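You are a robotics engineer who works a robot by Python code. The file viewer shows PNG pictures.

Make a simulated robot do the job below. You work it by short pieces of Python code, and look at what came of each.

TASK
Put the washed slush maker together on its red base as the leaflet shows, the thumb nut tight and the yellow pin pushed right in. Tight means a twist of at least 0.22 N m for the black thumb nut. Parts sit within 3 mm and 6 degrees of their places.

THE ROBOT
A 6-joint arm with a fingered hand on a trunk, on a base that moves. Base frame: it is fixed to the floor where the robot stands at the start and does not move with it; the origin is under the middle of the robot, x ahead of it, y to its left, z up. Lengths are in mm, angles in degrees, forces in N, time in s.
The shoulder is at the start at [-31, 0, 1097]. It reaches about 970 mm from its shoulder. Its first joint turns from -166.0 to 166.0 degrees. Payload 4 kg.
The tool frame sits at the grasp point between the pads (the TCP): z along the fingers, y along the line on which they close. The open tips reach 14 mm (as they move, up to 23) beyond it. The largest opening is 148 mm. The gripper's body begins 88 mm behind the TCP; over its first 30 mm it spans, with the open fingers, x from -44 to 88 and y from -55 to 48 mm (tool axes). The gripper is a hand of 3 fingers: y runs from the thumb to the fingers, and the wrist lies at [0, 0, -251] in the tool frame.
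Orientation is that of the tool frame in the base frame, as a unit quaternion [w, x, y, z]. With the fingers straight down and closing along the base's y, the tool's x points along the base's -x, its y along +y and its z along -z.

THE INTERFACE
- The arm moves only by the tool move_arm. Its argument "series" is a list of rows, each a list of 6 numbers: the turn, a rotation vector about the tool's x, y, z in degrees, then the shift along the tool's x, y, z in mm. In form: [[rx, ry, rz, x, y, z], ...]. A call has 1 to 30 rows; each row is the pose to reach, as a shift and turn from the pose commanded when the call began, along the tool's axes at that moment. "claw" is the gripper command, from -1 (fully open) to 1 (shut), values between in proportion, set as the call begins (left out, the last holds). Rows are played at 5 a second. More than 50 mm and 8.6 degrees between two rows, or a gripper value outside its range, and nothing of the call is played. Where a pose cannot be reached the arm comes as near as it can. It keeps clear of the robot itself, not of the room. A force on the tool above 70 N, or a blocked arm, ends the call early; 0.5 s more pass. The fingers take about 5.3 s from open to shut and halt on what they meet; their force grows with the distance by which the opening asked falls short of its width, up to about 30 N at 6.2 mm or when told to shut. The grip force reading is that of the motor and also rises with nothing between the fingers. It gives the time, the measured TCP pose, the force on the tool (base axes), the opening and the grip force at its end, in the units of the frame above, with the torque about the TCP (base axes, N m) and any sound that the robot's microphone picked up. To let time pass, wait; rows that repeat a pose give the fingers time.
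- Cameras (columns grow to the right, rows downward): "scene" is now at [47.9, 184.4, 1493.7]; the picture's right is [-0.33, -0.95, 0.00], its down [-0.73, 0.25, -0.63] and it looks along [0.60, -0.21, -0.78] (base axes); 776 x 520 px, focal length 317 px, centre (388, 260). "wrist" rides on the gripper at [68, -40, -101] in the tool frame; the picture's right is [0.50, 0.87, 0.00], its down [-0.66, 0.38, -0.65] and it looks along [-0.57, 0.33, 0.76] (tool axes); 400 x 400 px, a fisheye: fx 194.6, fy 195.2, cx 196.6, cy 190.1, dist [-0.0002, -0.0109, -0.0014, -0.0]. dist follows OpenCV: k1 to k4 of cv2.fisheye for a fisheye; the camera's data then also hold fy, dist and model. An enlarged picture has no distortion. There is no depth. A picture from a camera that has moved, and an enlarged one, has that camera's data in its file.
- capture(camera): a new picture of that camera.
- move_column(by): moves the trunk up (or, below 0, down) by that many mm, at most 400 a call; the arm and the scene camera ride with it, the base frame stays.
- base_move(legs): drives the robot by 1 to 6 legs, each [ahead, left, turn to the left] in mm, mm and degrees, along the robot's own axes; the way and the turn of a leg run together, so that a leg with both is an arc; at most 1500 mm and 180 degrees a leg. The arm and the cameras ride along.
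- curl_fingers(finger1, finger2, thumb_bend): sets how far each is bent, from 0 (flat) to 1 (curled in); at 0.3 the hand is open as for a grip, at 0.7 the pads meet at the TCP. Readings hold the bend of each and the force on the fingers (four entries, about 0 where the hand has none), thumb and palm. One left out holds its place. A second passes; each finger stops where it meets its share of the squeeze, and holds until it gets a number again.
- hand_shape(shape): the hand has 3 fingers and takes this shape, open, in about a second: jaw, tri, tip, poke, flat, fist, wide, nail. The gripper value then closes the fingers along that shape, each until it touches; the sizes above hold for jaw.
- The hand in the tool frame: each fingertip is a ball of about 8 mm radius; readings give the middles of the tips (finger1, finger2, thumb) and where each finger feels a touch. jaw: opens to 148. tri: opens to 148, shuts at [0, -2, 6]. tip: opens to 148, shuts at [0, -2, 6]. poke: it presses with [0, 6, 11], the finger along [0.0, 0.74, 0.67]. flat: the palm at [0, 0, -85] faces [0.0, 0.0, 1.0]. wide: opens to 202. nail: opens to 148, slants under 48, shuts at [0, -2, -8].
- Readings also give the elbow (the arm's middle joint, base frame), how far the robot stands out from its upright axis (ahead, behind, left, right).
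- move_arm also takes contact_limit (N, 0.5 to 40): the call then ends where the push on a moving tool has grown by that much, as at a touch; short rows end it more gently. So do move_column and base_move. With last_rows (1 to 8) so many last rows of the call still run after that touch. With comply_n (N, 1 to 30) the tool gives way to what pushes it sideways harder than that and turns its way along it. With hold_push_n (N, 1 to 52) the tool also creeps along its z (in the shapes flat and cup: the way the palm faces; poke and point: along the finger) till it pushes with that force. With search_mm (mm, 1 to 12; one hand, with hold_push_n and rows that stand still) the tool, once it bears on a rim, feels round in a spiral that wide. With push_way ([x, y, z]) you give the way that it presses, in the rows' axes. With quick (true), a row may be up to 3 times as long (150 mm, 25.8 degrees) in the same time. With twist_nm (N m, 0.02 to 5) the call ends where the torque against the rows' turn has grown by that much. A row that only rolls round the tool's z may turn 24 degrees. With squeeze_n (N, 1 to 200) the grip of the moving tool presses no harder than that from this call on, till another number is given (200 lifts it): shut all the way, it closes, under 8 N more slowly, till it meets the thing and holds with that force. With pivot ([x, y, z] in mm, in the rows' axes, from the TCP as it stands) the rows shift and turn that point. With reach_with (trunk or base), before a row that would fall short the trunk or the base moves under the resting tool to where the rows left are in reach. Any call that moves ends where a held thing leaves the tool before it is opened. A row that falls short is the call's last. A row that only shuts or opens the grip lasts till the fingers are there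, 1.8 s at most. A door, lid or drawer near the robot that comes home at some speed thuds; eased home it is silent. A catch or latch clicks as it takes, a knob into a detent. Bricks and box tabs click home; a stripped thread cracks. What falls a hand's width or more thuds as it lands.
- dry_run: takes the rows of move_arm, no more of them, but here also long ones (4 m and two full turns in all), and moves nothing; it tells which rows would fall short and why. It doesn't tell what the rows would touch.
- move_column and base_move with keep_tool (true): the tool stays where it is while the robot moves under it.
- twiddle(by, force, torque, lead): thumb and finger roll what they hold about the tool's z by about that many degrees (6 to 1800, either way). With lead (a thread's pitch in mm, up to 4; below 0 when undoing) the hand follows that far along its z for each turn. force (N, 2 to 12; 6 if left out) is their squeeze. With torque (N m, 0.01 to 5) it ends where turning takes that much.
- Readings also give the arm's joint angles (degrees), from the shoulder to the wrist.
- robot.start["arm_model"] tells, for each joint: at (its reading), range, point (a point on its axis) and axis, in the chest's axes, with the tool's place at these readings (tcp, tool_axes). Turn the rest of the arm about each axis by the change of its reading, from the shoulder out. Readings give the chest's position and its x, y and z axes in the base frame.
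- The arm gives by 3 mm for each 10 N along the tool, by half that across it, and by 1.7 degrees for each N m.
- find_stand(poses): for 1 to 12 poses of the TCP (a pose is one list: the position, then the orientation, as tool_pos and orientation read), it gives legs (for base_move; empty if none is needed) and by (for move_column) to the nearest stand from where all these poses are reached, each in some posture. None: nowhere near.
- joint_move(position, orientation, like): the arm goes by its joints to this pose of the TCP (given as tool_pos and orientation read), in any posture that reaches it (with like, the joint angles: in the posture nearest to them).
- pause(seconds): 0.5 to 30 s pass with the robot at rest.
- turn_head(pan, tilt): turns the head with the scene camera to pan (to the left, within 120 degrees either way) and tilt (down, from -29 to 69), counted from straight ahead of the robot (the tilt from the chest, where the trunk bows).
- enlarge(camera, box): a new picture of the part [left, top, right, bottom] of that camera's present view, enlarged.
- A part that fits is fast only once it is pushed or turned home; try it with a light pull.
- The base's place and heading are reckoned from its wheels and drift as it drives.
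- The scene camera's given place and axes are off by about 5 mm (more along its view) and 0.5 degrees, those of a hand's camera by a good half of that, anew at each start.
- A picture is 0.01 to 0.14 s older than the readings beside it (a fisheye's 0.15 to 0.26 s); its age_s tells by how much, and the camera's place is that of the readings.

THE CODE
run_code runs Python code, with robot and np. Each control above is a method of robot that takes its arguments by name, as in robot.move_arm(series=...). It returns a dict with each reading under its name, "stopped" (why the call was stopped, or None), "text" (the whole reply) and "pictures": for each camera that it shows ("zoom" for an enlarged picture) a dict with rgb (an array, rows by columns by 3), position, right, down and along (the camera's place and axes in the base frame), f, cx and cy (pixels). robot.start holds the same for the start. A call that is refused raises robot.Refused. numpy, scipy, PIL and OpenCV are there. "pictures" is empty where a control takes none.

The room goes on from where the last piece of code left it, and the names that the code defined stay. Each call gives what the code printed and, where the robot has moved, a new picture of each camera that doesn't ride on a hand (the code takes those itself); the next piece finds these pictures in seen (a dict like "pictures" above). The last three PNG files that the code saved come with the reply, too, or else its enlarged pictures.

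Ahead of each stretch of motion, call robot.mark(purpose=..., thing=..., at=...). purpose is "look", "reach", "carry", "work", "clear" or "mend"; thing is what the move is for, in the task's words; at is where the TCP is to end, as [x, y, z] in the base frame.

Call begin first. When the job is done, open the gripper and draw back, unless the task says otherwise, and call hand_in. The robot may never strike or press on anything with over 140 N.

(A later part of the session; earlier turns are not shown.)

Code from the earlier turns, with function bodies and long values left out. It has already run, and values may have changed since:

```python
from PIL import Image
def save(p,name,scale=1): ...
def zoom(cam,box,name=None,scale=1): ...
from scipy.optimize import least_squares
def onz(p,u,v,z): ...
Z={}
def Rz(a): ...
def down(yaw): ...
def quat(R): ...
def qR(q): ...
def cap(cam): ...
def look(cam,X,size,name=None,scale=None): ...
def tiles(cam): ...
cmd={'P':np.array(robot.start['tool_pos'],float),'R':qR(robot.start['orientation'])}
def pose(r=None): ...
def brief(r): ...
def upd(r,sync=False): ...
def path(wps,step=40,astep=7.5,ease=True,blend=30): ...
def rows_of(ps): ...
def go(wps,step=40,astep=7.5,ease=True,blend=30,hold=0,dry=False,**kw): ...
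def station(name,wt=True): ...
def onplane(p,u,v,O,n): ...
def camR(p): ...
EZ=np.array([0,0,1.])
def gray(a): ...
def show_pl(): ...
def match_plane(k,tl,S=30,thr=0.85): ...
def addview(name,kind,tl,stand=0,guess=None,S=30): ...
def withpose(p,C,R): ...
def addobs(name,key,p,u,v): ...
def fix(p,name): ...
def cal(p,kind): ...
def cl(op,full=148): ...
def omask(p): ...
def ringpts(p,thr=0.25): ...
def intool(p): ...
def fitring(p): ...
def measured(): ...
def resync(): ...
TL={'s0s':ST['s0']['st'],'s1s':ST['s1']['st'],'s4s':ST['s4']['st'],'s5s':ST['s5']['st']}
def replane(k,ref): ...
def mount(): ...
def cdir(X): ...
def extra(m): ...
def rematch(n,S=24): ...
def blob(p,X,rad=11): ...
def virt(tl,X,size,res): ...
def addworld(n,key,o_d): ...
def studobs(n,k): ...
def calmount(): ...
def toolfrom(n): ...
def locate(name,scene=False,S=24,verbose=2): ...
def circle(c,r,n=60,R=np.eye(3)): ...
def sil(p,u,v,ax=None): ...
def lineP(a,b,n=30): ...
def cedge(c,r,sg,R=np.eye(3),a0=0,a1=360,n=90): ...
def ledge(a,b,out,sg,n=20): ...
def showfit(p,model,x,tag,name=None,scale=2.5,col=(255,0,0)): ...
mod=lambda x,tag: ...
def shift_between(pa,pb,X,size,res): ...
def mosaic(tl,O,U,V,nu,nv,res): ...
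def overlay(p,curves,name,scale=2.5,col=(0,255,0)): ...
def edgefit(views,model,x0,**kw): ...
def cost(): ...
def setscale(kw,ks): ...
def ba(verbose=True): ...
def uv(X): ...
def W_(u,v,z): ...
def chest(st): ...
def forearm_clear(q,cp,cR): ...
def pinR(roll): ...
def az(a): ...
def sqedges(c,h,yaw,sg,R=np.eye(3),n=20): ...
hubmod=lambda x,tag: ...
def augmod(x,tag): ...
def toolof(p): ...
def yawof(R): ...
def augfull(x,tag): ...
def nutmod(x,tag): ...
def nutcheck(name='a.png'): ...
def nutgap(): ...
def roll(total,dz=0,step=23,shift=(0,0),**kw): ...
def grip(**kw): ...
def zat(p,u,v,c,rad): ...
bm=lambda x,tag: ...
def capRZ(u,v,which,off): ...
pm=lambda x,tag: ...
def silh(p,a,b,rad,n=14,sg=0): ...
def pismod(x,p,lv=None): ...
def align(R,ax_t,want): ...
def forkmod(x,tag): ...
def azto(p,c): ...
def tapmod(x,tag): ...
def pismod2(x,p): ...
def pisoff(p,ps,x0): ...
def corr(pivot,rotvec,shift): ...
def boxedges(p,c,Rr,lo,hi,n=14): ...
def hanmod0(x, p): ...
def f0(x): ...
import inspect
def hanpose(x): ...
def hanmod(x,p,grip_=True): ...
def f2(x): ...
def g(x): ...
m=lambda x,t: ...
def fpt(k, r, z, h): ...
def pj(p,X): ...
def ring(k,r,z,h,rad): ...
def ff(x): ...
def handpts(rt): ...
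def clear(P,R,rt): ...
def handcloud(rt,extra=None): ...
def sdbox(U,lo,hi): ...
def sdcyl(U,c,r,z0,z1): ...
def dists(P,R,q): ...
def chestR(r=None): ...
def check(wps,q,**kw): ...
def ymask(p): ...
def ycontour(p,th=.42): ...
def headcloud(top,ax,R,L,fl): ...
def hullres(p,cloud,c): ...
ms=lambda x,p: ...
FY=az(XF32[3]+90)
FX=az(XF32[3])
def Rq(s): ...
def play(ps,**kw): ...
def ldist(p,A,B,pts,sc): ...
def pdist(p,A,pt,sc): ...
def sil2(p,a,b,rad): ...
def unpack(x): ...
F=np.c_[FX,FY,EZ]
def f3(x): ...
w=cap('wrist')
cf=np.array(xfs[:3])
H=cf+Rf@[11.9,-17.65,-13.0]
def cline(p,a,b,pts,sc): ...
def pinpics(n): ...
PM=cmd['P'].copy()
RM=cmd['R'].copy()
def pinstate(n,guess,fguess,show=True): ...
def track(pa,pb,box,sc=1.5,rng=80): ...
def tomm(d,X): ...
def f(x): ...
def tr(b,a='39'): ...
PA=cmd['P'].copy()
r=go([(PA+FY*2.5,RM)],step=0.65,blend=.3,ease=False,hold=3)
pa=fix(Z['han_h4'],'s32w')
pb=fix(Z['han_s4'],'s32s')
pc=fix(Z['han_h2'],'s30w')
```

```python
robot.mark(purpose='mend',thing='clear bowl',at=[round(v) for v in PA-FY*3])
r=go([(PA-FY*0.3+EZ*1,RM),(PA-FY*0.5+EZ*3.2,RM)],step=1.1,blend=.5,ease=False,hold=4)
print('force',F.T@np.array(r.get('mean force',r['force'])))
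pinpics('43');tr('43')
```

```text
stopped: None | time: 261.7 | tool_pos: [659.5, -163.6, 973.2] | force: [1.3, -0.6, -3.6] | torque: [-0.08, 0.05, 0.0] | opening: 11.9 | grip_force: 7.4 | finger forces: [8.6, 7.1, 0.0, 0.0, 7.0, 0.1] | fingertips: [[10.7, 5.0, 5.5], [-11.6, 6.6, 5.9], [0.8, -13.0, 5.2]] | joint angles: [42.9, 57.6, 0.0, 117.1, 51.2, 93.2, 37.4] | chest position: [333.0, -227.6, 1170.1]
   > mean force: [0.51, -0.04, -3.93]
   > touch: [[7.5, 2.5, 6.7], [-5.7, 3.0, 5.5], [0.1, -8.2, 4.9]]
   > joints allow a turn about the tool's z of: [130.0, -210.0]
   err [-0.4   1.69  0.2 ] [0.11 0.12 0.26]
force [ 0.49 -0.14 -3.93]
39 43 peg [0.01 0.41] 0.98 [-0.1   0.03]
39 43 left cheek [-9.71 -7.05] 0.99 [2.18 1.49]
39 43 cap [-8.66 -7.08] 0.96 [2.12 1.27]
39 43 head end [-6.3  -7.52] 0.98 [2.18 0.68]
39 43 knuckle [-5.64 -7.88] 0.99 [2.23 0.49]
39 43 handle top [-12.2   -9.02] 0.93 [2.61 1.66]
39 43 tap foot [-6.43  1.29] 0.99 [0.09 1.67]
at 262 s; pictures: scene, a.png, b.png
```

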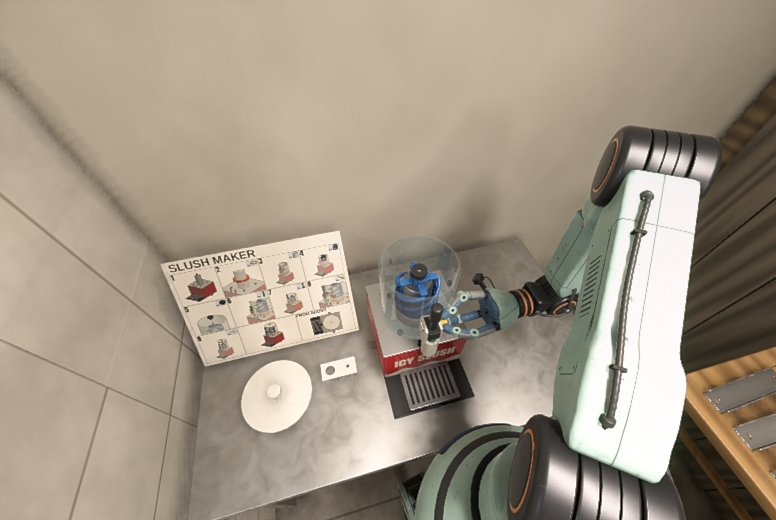

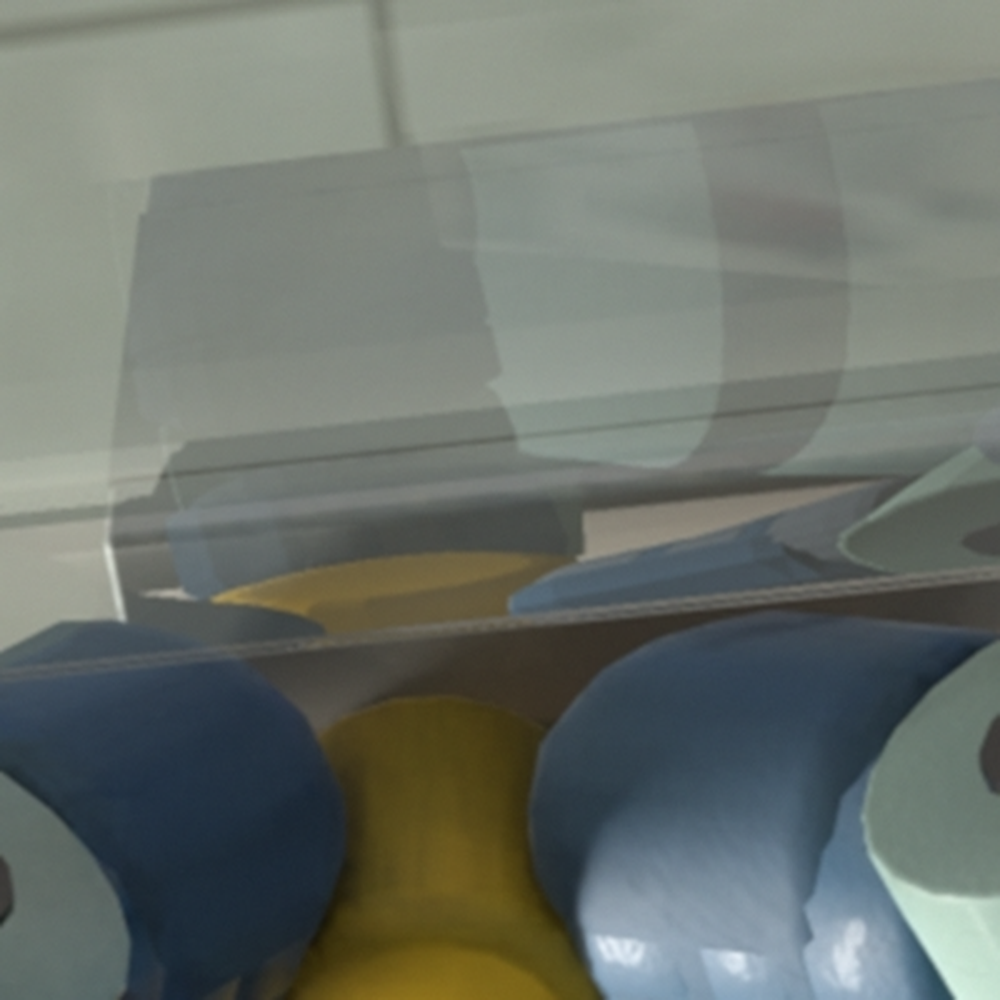

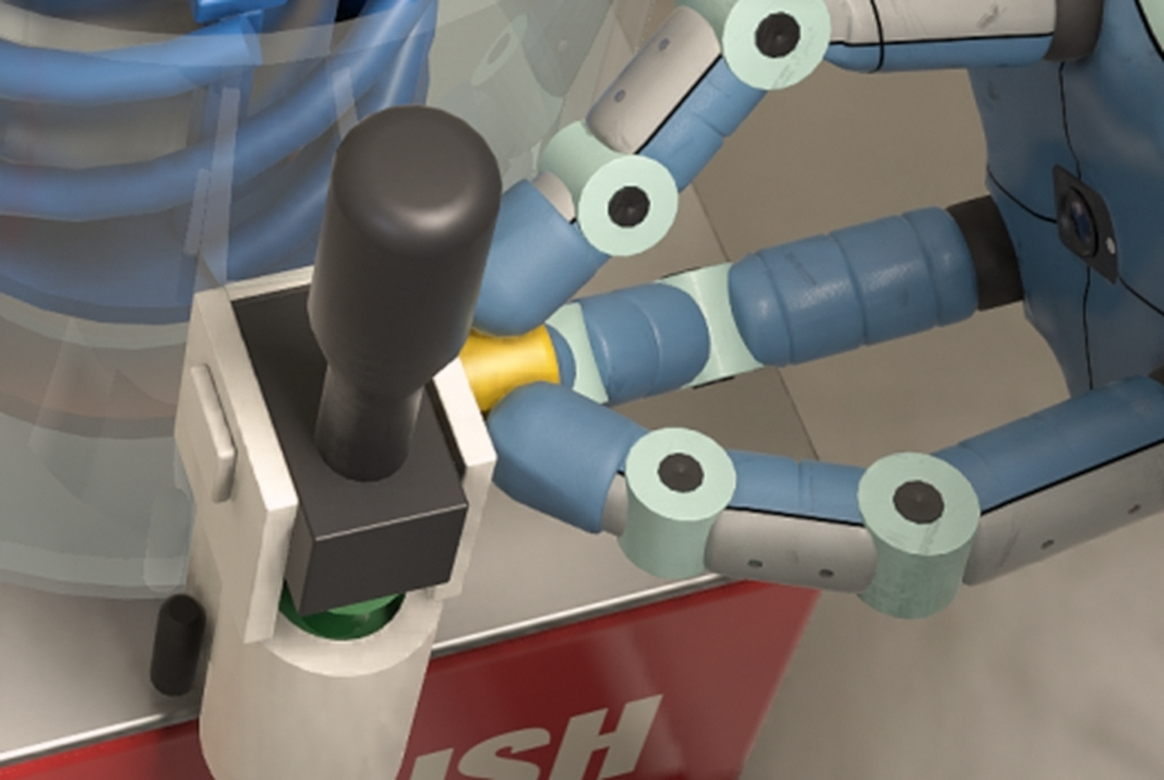

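```python
r=go([(PA-FY*3.6+EZ*2.6,RM),(PA-FY*3.6-EZ*0.2,RM)],step=1.1,blend=.3,ease=False,hold=4)
print('force',F.T@np.array(r.get('mean force',r['force'])))
pinpics('44');tr('44')
```

```text
stopped: None | time: 263.8 | tool_pos: [658.9, -167.9, 970.1] | force: [-0.1, 0.0, -0.3] | torque: [0.0, 0.0, -0.03] | opening: 11.9 | grip_force: 8.2 | finger forces: [7.0, 7.3, 0.0, 0.1, 8.4, 0.1] | fingertips: [[12.2, 5.6, 5.5], [-11.6, 6.6, 5.9], [0.8, -13.0, 5.2]] | joint angles: [43.2, 58.2, 0.0, 116.5, 50.9, 93.3, 37.3] | chest position: [332.8, -227.7, 1170.1]
   > mean force: [0.2, -0.19, -0.05]
   > touch: [[7.5, 3.5, 6.1], [-6.1, 2.7, 6.4], [0.3, -9.3, 6.4]]
   > joints allow a turn about the tool's z of: [130.0, -210.0]
   err [-1.59  0.43  0.5 ] [0.21 0.18 0.3 ]
force [ 0.16 -0.22 -0.05]
39 44 peg [ 0.22 -0.05] 1.0 [-0.   -0.05]
39 44 left cheek [4.17 0.15] 0.99 [-0.27 -0.88]
39 44 cap [ 4.03 -0.04] 0.98 [-0.22 -0.87]
39 44 head end [ 4.51 -1.87] 0.97 [ 0.18 -1.18]
39 44 knuckle [ 4.8  -1.81] 1.0 [ 0.15 -1.25]
39 44 handle top [ 4.94 -0.75] 0.99 [-0.1  -1.03]
39 44 tap foot [ 3.66 -0.1 ] 0.99 [-0.21 -0.89]
at 264 s; pictures: scene, a.png, b.png
```

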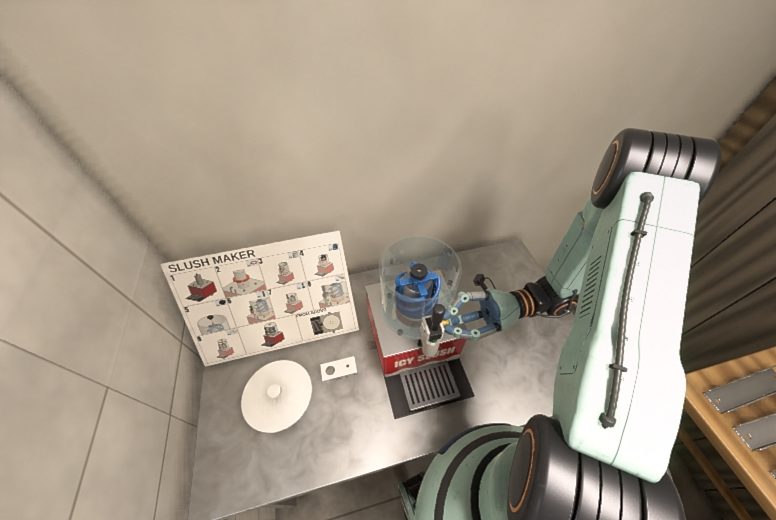

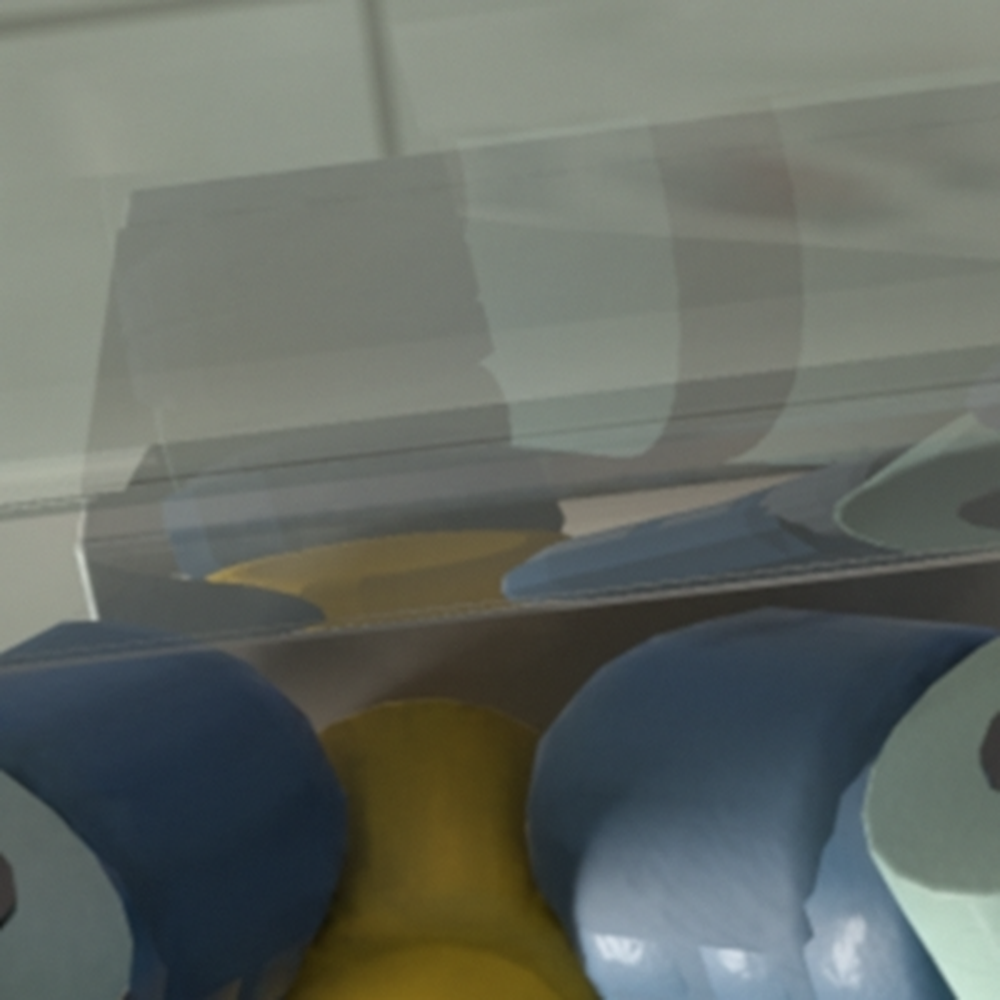

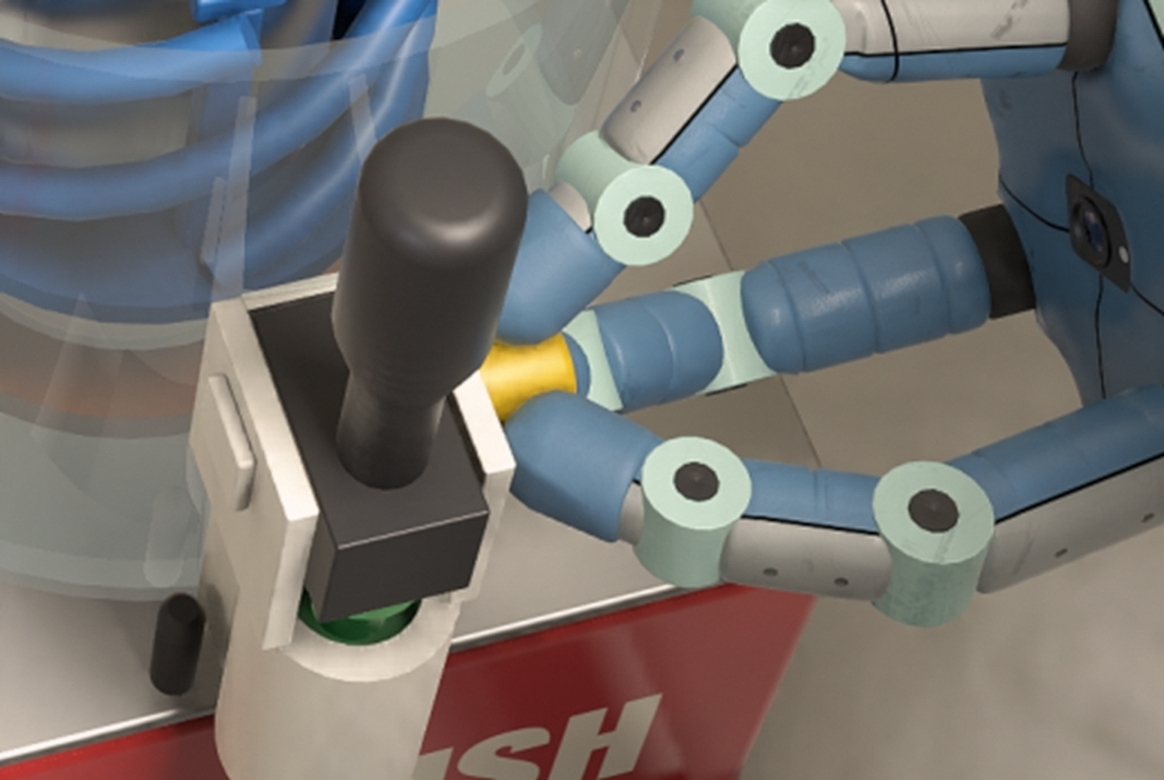

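```python
robot.mark(purpose='clear',thing='yellow pin',at=[round(v) for v in cmd['P']-FY*50])
P0=cmd['P'].copy()
r=play([(P0+FY*.35-EZ*.2,RM),(P0+FY*.35-EZ*.3,RM),(P0+FY*.35-EZ*.3-FX*.3,RM),(P0+FY*.35-EZ*.3-FX*.6,RM),(P0+FY*.35-EZ*.3-FX*.6,RM)],claw=cl(21.5))
pinpics('45');tr('45')
```

```text
stopped: None | time: 265.6 | tool_pos: [659.0, -167.9, 970.1] | force: [-0.5, 0.9, -0.1] | torque: [-0.01, -0.01, -0.02] | opening: 21.7 | grip_force: 0.0 | finger forces: [0.1, 0.1, 0.0, 0.0, 0.0, 0.0] | fingertips: [[15.3, 9.4, 5.3], [-17.1, 10.8, 6.1], [-0.1, -19.8, 6.1]] | joint angles: [43.2, 58.2, 0.0, 116.5, 50.9, 93.3, 37.3] | chest position: [332.8, -227.7, 1170.1]
   > joints allow a turn about the tool's z of: [130.0, -210.0]
   err [-0.84  0.2   0.8 ] [0.21 0.18 0.3 ]
39 45 peg [ 0.23 -0.09] 1.0 [ 0.01 -0.06]
39 45 left cheek [4.18 0.14] 0.99 [-0.27 -0.89]
39 45 cap [ 4.04 -0.06] 0.98 [-0.22 -0.87]
39 45 head end [3.13 1.99] 0.7 [-0.66 -0.51]
39 45 knuckle [17.18 21.71] 0.99 [-6.24 -1.7 ]
39 45 handle top [ 4.73 -0.94] 0.97 [-0.04 -1.01]
39 45 tap foot [ 3.66 -0.16] 0.99 [-0.2 -0.9]
at 266 s; pictures: scene, a.png, b.png
```

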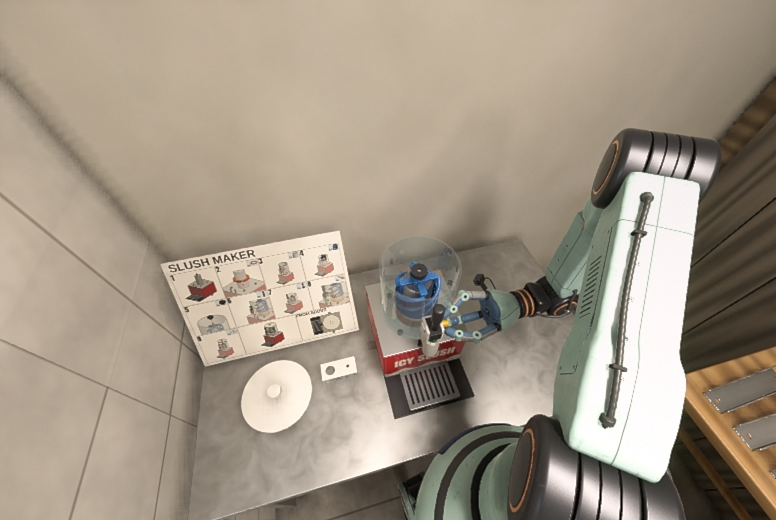

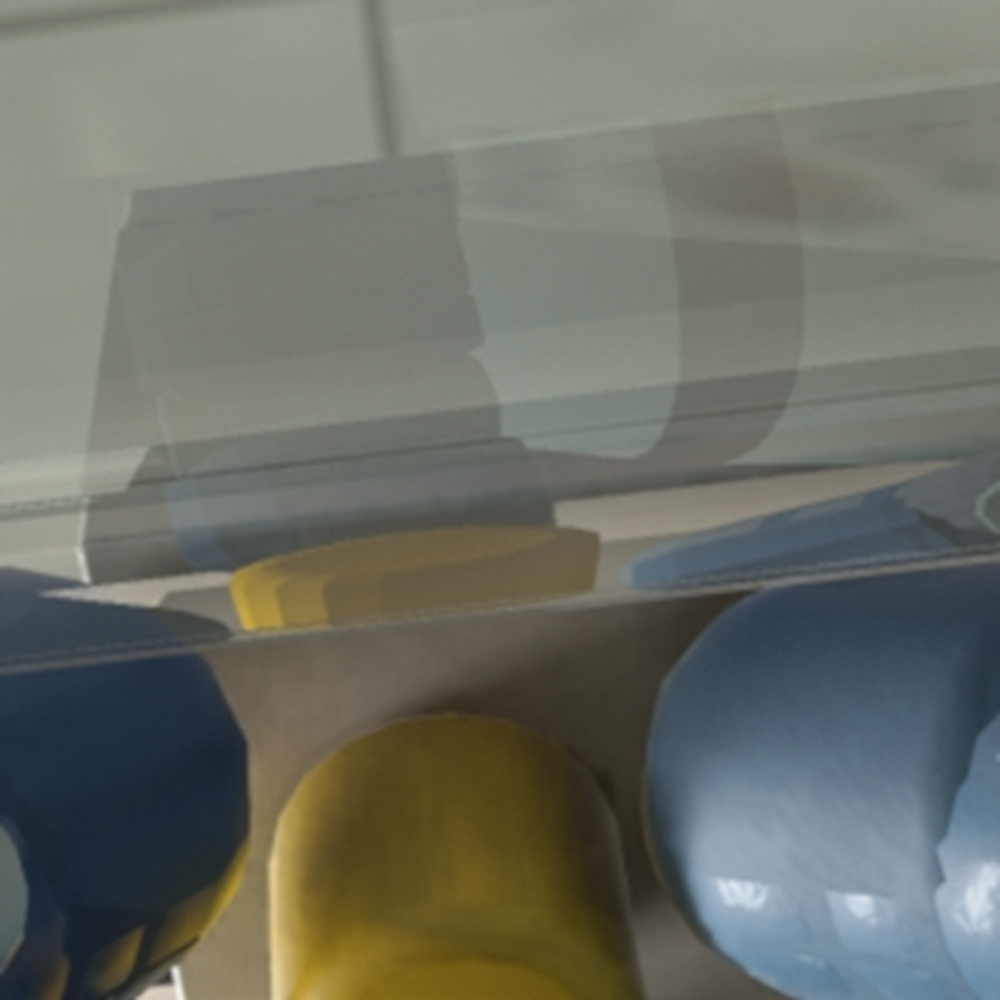

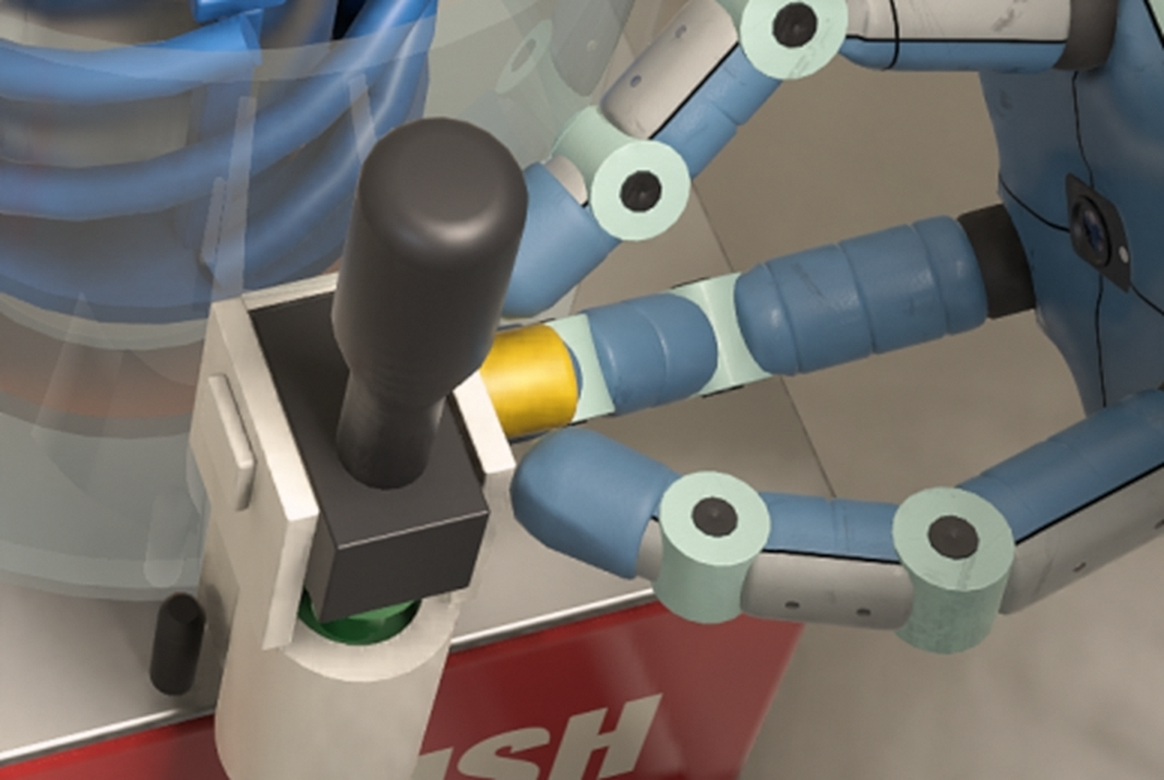

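```python
s=cap('scene');LID0=np.array([612,245,745.])
Z['lid_s45']=look('scene',LID0,200,'a.png',1.5)
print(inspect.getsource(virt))
lw={}
for n in ['s33w','s29w','s24w','s30w','s31w']:
    if n in TL:
        try: lw[n]=virt([fix(t,n) for t in TL[n]],LID0,220,500)
        except Exception as e: print(n,e)
Image.fromarray(np.hstack([v['rgb'] for v in list(lw.values())[:4]]).astype(np.uint8)).save('b.png')
zoom('scene',[205,322,262,366],'c.png',1.7)
```

```text
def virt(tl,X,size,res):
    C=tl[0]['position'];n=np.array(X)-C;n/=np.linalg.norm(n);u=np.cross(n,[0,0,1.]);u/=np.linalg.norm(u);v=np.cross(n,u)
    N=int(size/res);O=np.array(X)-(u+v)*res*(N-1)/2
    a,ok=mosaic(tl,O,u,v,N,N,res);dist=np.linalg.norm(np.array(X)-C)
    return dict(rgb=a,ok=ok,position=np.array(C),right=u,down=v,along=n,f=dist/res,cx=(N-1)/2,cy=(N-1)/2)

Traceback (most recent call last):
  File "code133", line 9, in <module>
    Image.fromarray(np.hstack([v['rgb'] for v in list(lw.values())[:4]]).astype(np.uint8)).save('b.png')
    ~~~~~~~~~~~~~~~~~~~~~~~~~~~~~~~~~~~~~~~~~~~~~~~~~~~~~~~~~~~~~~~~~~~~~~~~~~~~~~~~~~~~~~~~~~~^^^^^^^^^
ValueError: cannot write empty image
at 266 s; pictures: a.png
```

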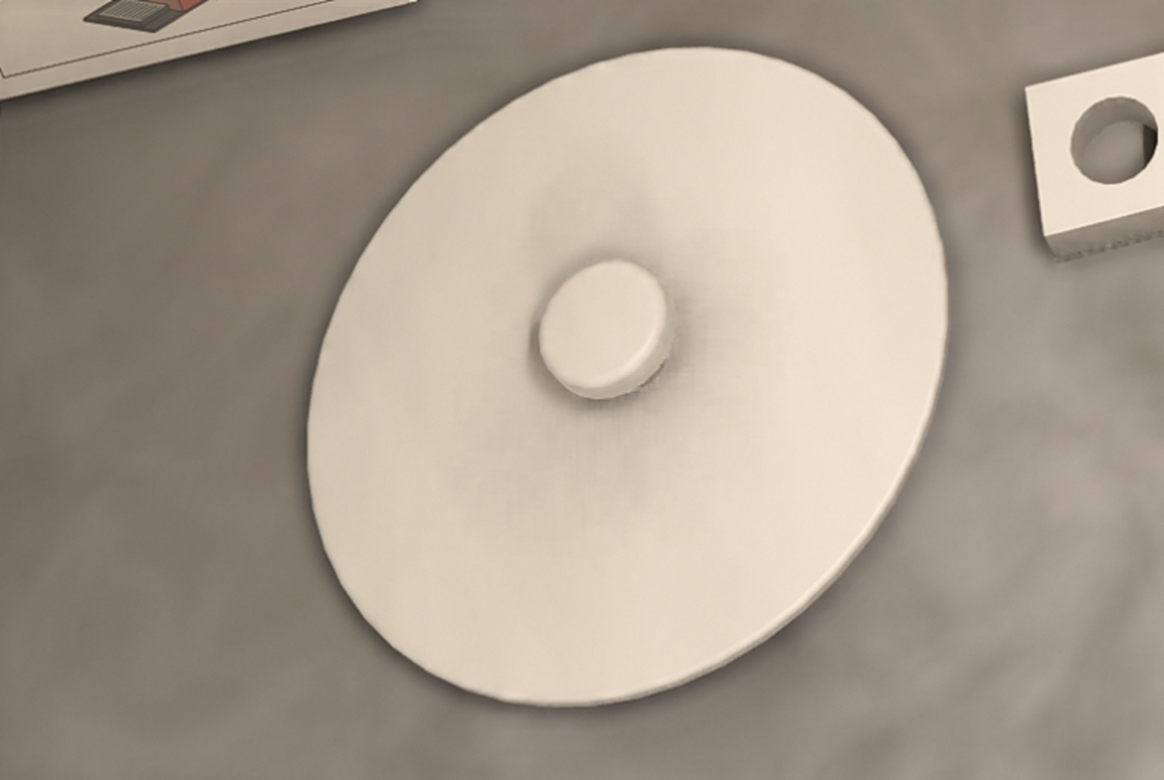

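```python
lw={}
for n in ['s33w','s29w','s24w','s30w']:
    if n in TL:
        try: lw[n]=virt([fix(t,n) for t in TL[n]],LID0,220,.3)
        except Exception as e: print(n,e)
a=[v['rgb'] for v in lw.values()];print(list(lw))
Image.fromarray(np.vstack([np.hstack(a[:2]),np.hstack(a[2:4])]).astype(np.uint8)).save('b.png')
zoom('scene',[192,322,252,368],'c.png',1.7);zoom('scene',[295,303,352,342],'a.png',1.7)
```

```text
['s33w', 's29w', 's24w', 's30w']
at 266 s; pictures: b.png, c.png, a.png
```

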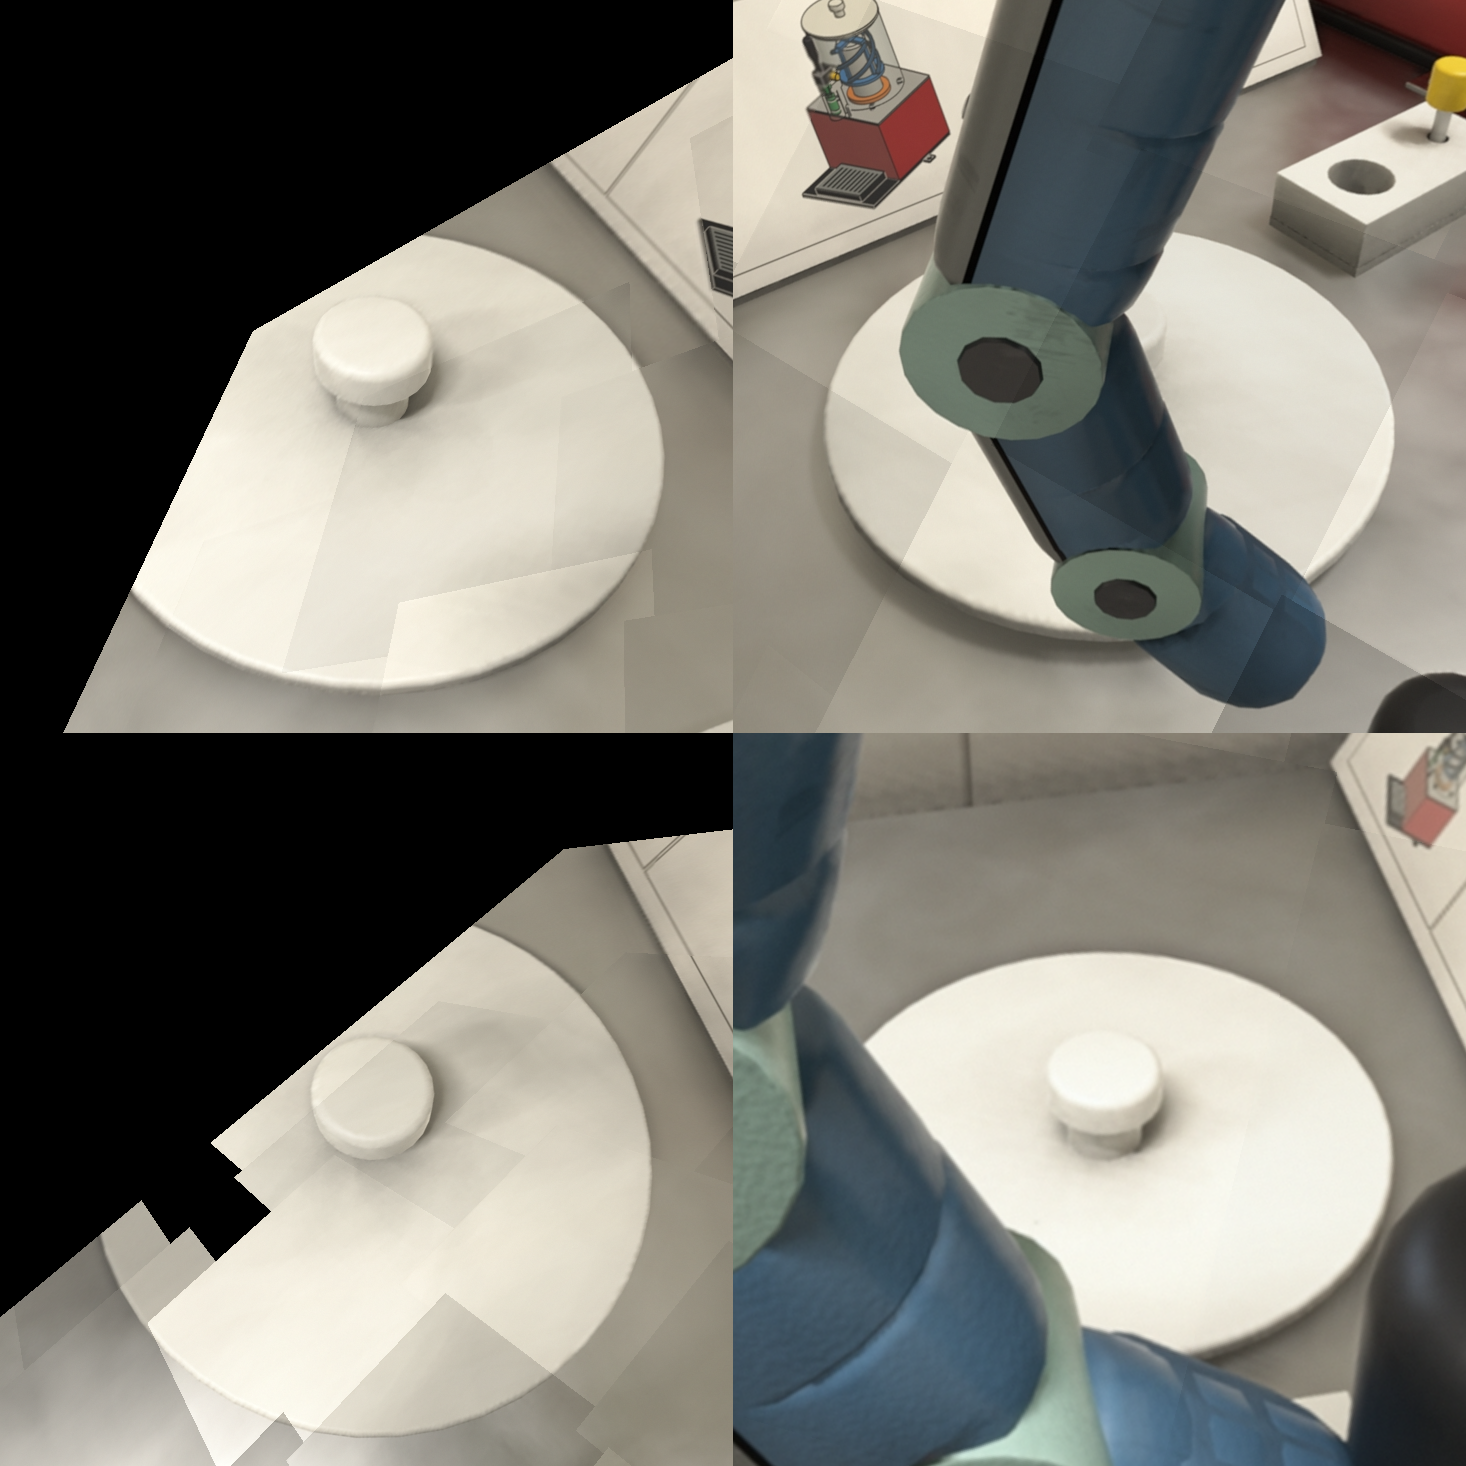

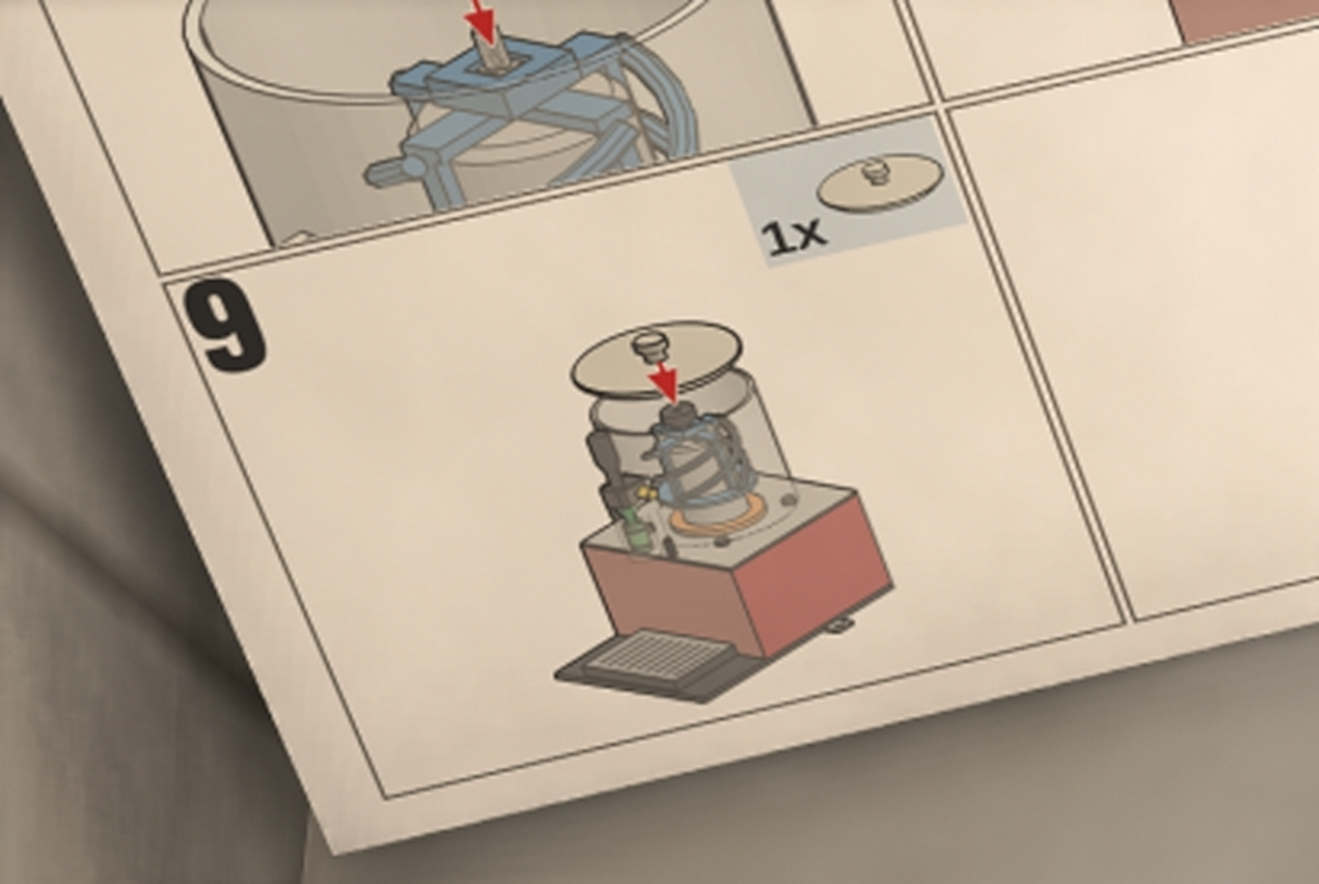

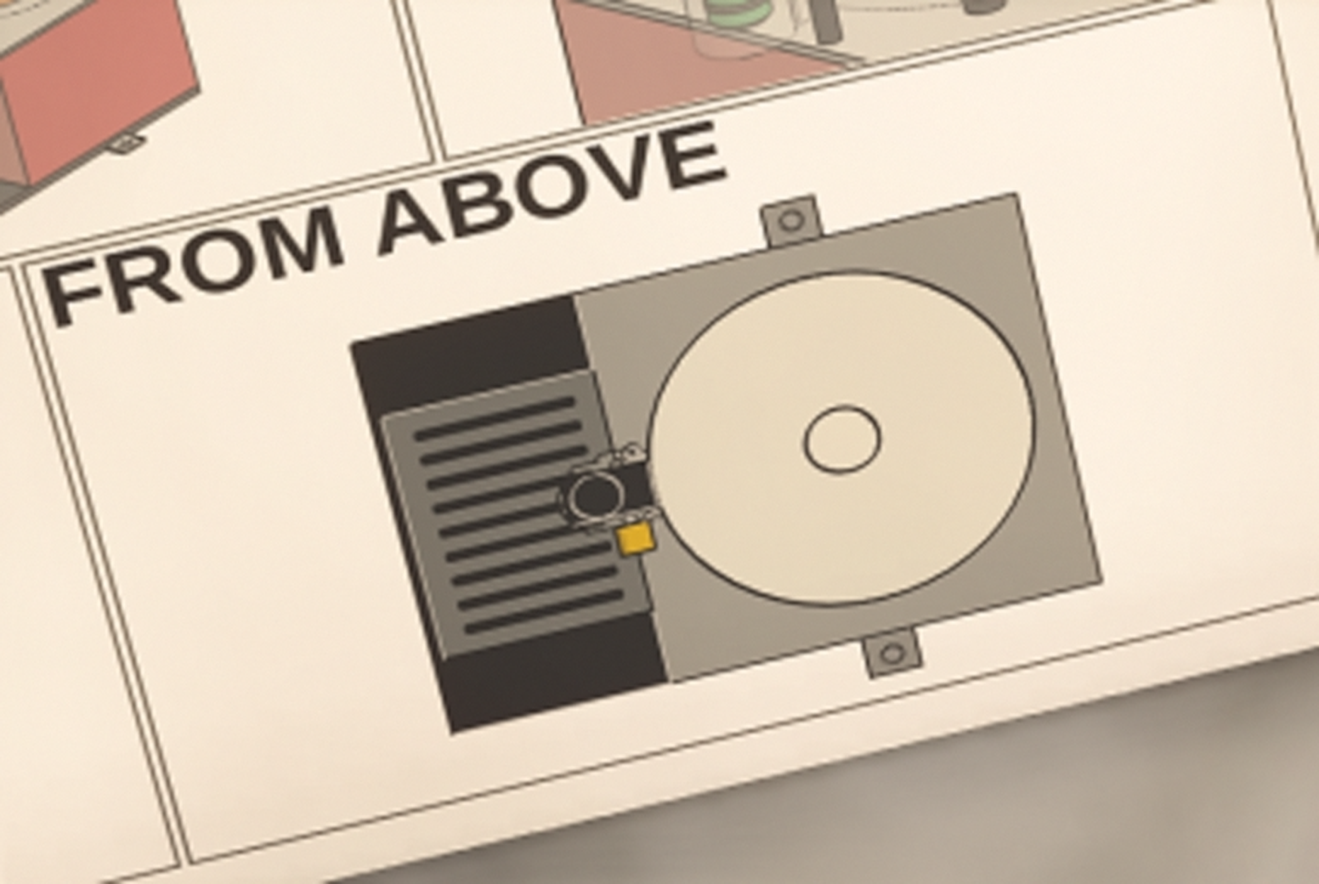

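```python
pl=fix(Z['lid_s45'],'s34s');DN=np.array([0,0,-1.])
dv=[(pl,np.array([(307,440),(694,46),(947,300),(585,707),(420,183),(868,530),(885,125),(380,640)])/1.5),
    (lw['s33w'],np.array([(428,236),(663,462),(380,692),(135,598),(583,302),(590,620)])),
    (lw['s30w'],np.array([(1105,952),(1392,1155),(866,1046),(1300,1335)])-733),
    (lw['s29w'],np.array([(824,425),(1394,425),(1172,233),(1080,640)])-[733,0]),
    (lw['s24w'],np.array([(651,1170),(380,1437),(478,926),(103,1245)])-[0,733])]
kv=[(pl,np.array([(540,335),(614,260),(600,399),(673,320),(558,382)])/1.5),(lw['s33w'],np.array([(314,345),(433,345),(373,296),(373,405)])),(lw['s30w'],np.array([(1047,1075),(1163,1075),(1105,1031),(1105,1134)])-733),(lw['s24w'],np.array([(311,1095),(434,1095),(372,1037),(372,1160)])-[0,733])]
s1=least_squares(lambda x:np.concatenate([hullres(p,headcloud(x[:3],DN,x[3],x[4],1.),c) for p,c in dv]),[612,245,735,87,4]);print(s1.x,s1.fun)
s2=least_squares(lambda x:np.concatenate([hullres(p,headcloud(x[:3],DN,x[3],x[4],1.5),c) for p,c in kv]),[612,245,760,17,12]);print(s2.x,s2.fun)
XL=s1.x;XK=s2.x;print(uv(XK[:3]))
```

```text
[613.85 241.07 733.26  86.84   7.63] [ 0.71  0.16 -3.24  0.54 -2.83 -5.89  0.61  4.08  0.67 -1.8  -5.64  2.93  0.67 -0.03  1.09 -1.09 -1.63 11.24 -1.16  1.45 -0.93 -3.51 -1.07  1.11
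  1.32  1.64]
[613.55 241.05 761.49  16.97  11.5 ] [-0.53 -1.    0.49 -2.27  1.28 -0.66 -0.19  1.37 -0.28 -0.37  1.02  0.15 -0.07  0.12  0.31 -1.56  1.76]
[-70.59 376.19 761.49]
at 266 s; pictures: none, as the robot has not moved
```

```python
KN=np.array([613.6,241.05,761.2])
P0=cmd['P'].copy();sv=dict(cmd)
cmd['P']=P0-FY*32
wps=[(W_(-106,-88,1010),RM),(W_(-104,-85,1070),Rq(.85)),(W_(-95,-25,1120),Rq(.55)),(W_(-88,90,1115),Rq(.2)),(W_(-78,270,1000),down(-62)),(KN+[0,0,110],down(-55)),(KN+[0,0,35],down(-55))]
check(wps,handcloud(36),blend=25,step=45,astep=8);cmd.update(sv)
```

```text
[-103.  -75.  985.] {'bowl': 13, 'han': 54, 'tap': 42, 'mach': 45, 'tab': 190} [ 48.  57.   0. 113.  47.  97.  40.] 0.0
[-105.  -86. 1010.] {'bowl': 22, 'han': 62, 'tap': 53, 'mach': 73, 'tab': 216} [ 49.  53.   0. 114.  45.  99.  42.] 0.0
[-105.  -87. 1034.] {'bowl': 25, 'han': 59, 'tap': 57, 'mach': 99, 'tab': 243} [ 47.  48.   0. 112.  42. 100.  44.] 0.0
[-104.  -86. 1055.] {'bowl': 28, 'han': 58, 'tap': 65, 'mach': 124, 'tab': 269} [ 44.  43.   0. 111.  38. 101.  45.] 0.0
[-103.  -81. 1072.] {'bowl': 22, 'han': 58, 'tap': 73, 'mach': 145, 'tab': 290} [ 41.  39.   0. 110.  35. 101.  45.] 0.0
[-102.  -71. 1081.] {'bowl': 10, 'han': 52, 'tap': 73, 'mach': 158, 'tab': 305} [ 37.  36.   0. 109.  32. 100.  44.] 0.0
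[-100.  -61. 1090.] {'bowl': 1, 'han': 43, 'tap': 76, 'mach': 172, 'tab': 319} [ 34.  33.   0. 109.  29.  99.  43.] 0.0
[ -99.  -50. 1099.] {'bowl': 5, 'han': 36, 'tap': 81, 'mach': 186, 'tab': 333} [ 30.  30.   0. 108.  27.  98.  42.] 0.0
[ -97.  -40. 1108.] {'bowl': 16, 'han': 33, 'tap': 88, 'mach': 197, 'tab': 345} [ 26.  27.   0. 108.  24.  97.  42.] 0.0
[ -96.  -29. 1116.] {'bowl': 28, 'han': 34, 'tap': 96, 'mach': 209, 'tab': 357} [ 22.  24.   0. 107.  21.  96.  41.] 0.0
[ -94.  -15. 1120.] {'bowl': 35, 'han': 35, 'tap': 101, 'mach': 216, 'tab': 364} [ 17.  21.   0. 108.  19.  94.  40.] 0.0
[ -93.    2. 1119.] {'bowl': 38, 'han': 39, 'tap': 103, 'mach': 219, 'tab': 367} [ 13.  19.   0. 109.  18.  91.  38.] 0.0
[ -92.   18. 1118.] {'bowl': 39, 'han': 39, 'tap': 105, 'mach': 220, 'tab': 368} [  9.  17.   0. 110.  16.  87.  36.] 0.0
[ -91.   35. 1117.] {'bowl': 41, 'han': 38, 'tap': 110, 'mach': 222, 'tab': 369} [  4.  14.   0. 111.  14.  84.  35.] 0.0
[ -90.   52. 1117.] {'bowl': 43, 'han': 38, 'tap': 114, 'mach': 223, 'tab': 371} [ -1.  12.   0. 112.  12.  80.  34.] 0.0
[ -89.   69. 1116.] {'bowl': 49, 'han': 45, 'tap': 114, 'mach': 224, 'tab': 372} [ -5.  10.   0. 113.  10.  77.  34.] 0.0
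[ -88.   87. 1114.] {'bowl': 51, 'han': 55, 'tap': 117, 'mach': 224, 'tab': 371} [-10.   8.   0. 114.   7.  73.  34.] 0.0
[ -87.  115. 1099.] {'bowl': 43, 'han': 67, 'tap': 114, 'mach': 214, 'tab': 358} [-16.   9.   0. 116.   6.  67.  33.] 0.0
[ -85.  148. 1078.] {'bowl': 39, 'han': 91, 'tap': 120, 'mach': 194, 'tab': 338} [-21.  11.   0. 116.   5.  61.  31.] 0.0
[ -83.  182. 1056.] {'bowl': 54, 'han': 120, 'tap': 132, 'mach': 179, 'tab': 318} [-27.  13.   0. 117.   3.  55.  30.] 0.0
[ -81.  215. 1035.] {'bowl': 72, 'han': 154, 'tap': 156, 'mach': 173, 'tab': 299} [-31.  16.   0. 117.   1.  49.  29.] 0.0
[ -79.  249. 1014.] {'bowl': 104, 'han': 187, 'tap': 187, 'mach': 177, 'tab': 278} [-36.  19.   0. 116.  -2.  43.  29.] 0.0
[-77. 280. 987.] {'bowl': 139, 'han': 216, 'tap': 214, 'mach': 183, 'tab': 253} [-39.  24.   0. 114.  -4.  39.  29.] 0.0
[-75. 308. 954.] {'bowl': 168, 'han': 244, 'tap': 237, 'mach': 187, 'tab': 219} [-41.  30.   0. 111.  -4.  36.  30.] 0.0
[-73. 336. 920.] {'bowl': 197, 'han': 272, 'tap': 262, 'mach': 200, 'tab': 186} [-43.  36.   0. 106.  -5.  35.  30.] 0.0
[-71. 364. 886.] {'bowl': 226, 'han': 300, 'tap': 290, 'mach': 217, 'tab': 152} [-45.  42.   0. 101.  -5.  34.  30.] 0.0
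[-71. 376. 847.] {'bowl': 240, 'han': 310, 'tap': 302, 'mach': 224, 'tab': 112} [-46.  48.   0.  98.  -6.  31.  31.] 0.0
[-71. 376. 814.] {'bowl': 239, 'han': 308, 'tap': 302, 'mach': 221, 'tab': 79} [-45.  52.   0.  97.  -6.  28.  31.] 0.0
[-71. 376. 796.] {'bowl': 239, 'han': 308, 'tap': 302, 'mach': 220, 'tab': 62} [-45.  54.   0.  96.  -6.  27.  31.] 0.0
at 266 s; pictures: none, as the robot has not moved
```

```python
cmd['P']=P0-FY*32
wps=[(W_(-108,-98,1010),RM),(W_(-108,-105,1075),Rq(.87)),(W_(-96,-40,1135),Rq(.57)),(W_(-88,90,1122),Rq(.2)),(W_(-78,270,1000),down(-62)),(KN+[0,0,110],down(-55)),(KN+[0,0,35],down(-55))]
hc=handcloud(36);ds=[dists(P,R,hc) for P,R in path(wps,blend=25,step=45,astep=8)];print([min(d.values()) for d in ds]);cmd.update(sv)
assert min(min(d.values()) for d in ds[1:])>=25
robot.mark(purpose='clear',thing='yellow pin',at=[round(v) for v in P0-FY*32])
r=play([(P0-FY*d-FX*e,RM) for d,e in((3,0),(9,.3),(19,1),(32,3))])
if not r['stopped']:
    robot.mark(purpose='reach',thing='white lid',at=[round(v) for v in KN])
    r=go(wps,blend=25,step=45,astep=8,claw=cl(56))
    if not r['stopped']: r=upd(robot.pause(seconds=.5))
Pv,Rv=locate('s46',scene=True,verbose=False)
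s=cap('scene');w=cap('wrist');save(w,'b.png',2)
Z['kn_w46']=look('wrist',KN-[0,0,10],70,'a.png',2.5)
```

```text
[15, 30, 37, 43, 38, 24, 17, 21, 32, 44, 47, 47, 51, 48, 47, 51, 58, 48, 42, 56, 72, 103, 138, 167, 186, 152, 113, 79, 62]
Traceback (most recent call last):
  File "code137", line 4, in <module>
    assert min(min(d.values()) for d in ds[1:])>=25
           ^^^^^^^^^^^^^^^^^^^^^^^^^^^^^^^^^^^^^^^^
AssertionError
at 266 s; pictures: none, as the robot has not moved
```

```python
cmd['P']=P0-FY*32
wps=[(W_(-108,-98,1010),RM),(W_(-110,-108,1088),Rq(.85)),(W_(-98,-42,1138),Rq(.56)),(W_(-88,90,1122),Rq(.2)),(W_(-78,270,1000),down(-62)),(KN+[0,0,110],down(-55)),(KN+[0,0,35],down(-55))]
ds=[dists(P,R,hc) for P,R in path(wps,blend=25,step=45,astep=8)];print([min(d.values()) for d in ds]);cmd.update(sv)
assert min(min(d.values()) for d in ds[1:])>=25
robot.mark(purpose='clear',thing='yellow pin',at=[round(v) for v in P0-FY*32])
r=play([(P0-FY*d-FX*e,RM) for d,e in((3,0),(9,.3),(19,1),(32,3))])
if not r['stopped']:
    robot.mark(purpose='reach',thing='white lid',at=[round(v) for v in KN])
    r=go(wps,blend=25,step=45,astep=8,claw=cl(56))
    if not r['stopped']: r=upd(robot.pause(seconds=.5))
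Pv,Rv=locate('s46',scene=True,verbose=False)
s=cap('scene');w=cap('wrist');save(w,'b.png',2)
Z['kn_w46']=look('wrist',KN-[0,0,10],70,'a.png',2.5)
```

```text
[15, 30, 38, 45, 45, 32, 25, 28, 35, 46, 50, 48, 52, 50, 48, 51, 58, 48, 42, 56, 72, 103, 138, 167, 186, 152, 113, 79, 62]
stopped: None | time: 267.0 | tool_pos: [663.7, -200.0, 970.0] | force: [-0.2, 0.2, 0.5] | torque: [-0.03, 0.0, -0.02] | opening: 21.7 | grip_force: 0.0 | finger forces: [0.0, 0.1, 0.1, 0.0, 0.0, 0.0] | fingertips: [[15.3, 9.4, 5.3], [-17.1, 10.8, 6.1], [-0.1, -19.8, 6.1]] | joint angles: [47.0, 58.6, 0.0, 113.1, 47.4, 95.1, 39.4] | chest position: [332.8, -227.5, 1170.1]
   > joints allow a turn about the tool's z of: [130.0, -210.0]
   err [0.64 0.08 0.7 ] [-0.34  0.26  0.24]
stopped: None | time: 273.2 | tool_pos: [611.8, 242.0, 796.5] | force: [-0.4, -0.4, 0.3] | torque: [0.01, 0.01, 0.02] | opening: 55.7 | grip_force: 0.0 | finger forces: [0.0, 0.1, 0.1, 0.1, 0.0, 0.0] | fingertips: [[31.0, 18.2, 5.7], [-30.6, 18.3, 5.7], [-0.1, -35.6, 6.1]] | joint angles: [-45.5, 54.5, 0.0, 96.0, -6.7, 26.8, 31.8] | chest position: [332.8, -227.7, 1170.2]
   > joints allow a turn about the tool's z of: [140.0, -200.0]
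   err [-1.8   0.95  0.3 ] [-0.11 -0.2   0.08]
s46w {'leaf': 32, 'front': 0, 'grill': 16}
s46s {'leaf': 0, 'front': 0, 'grill': 0}
[False, False, False, False]
[False, False, False, False]
tool by vision [612.36 241.24 797.86] -cmd [-1.24  0.19  1.66] [-0.06  0.52  0.13]
at 274 s; pictures: scene, b.png, a.png
```

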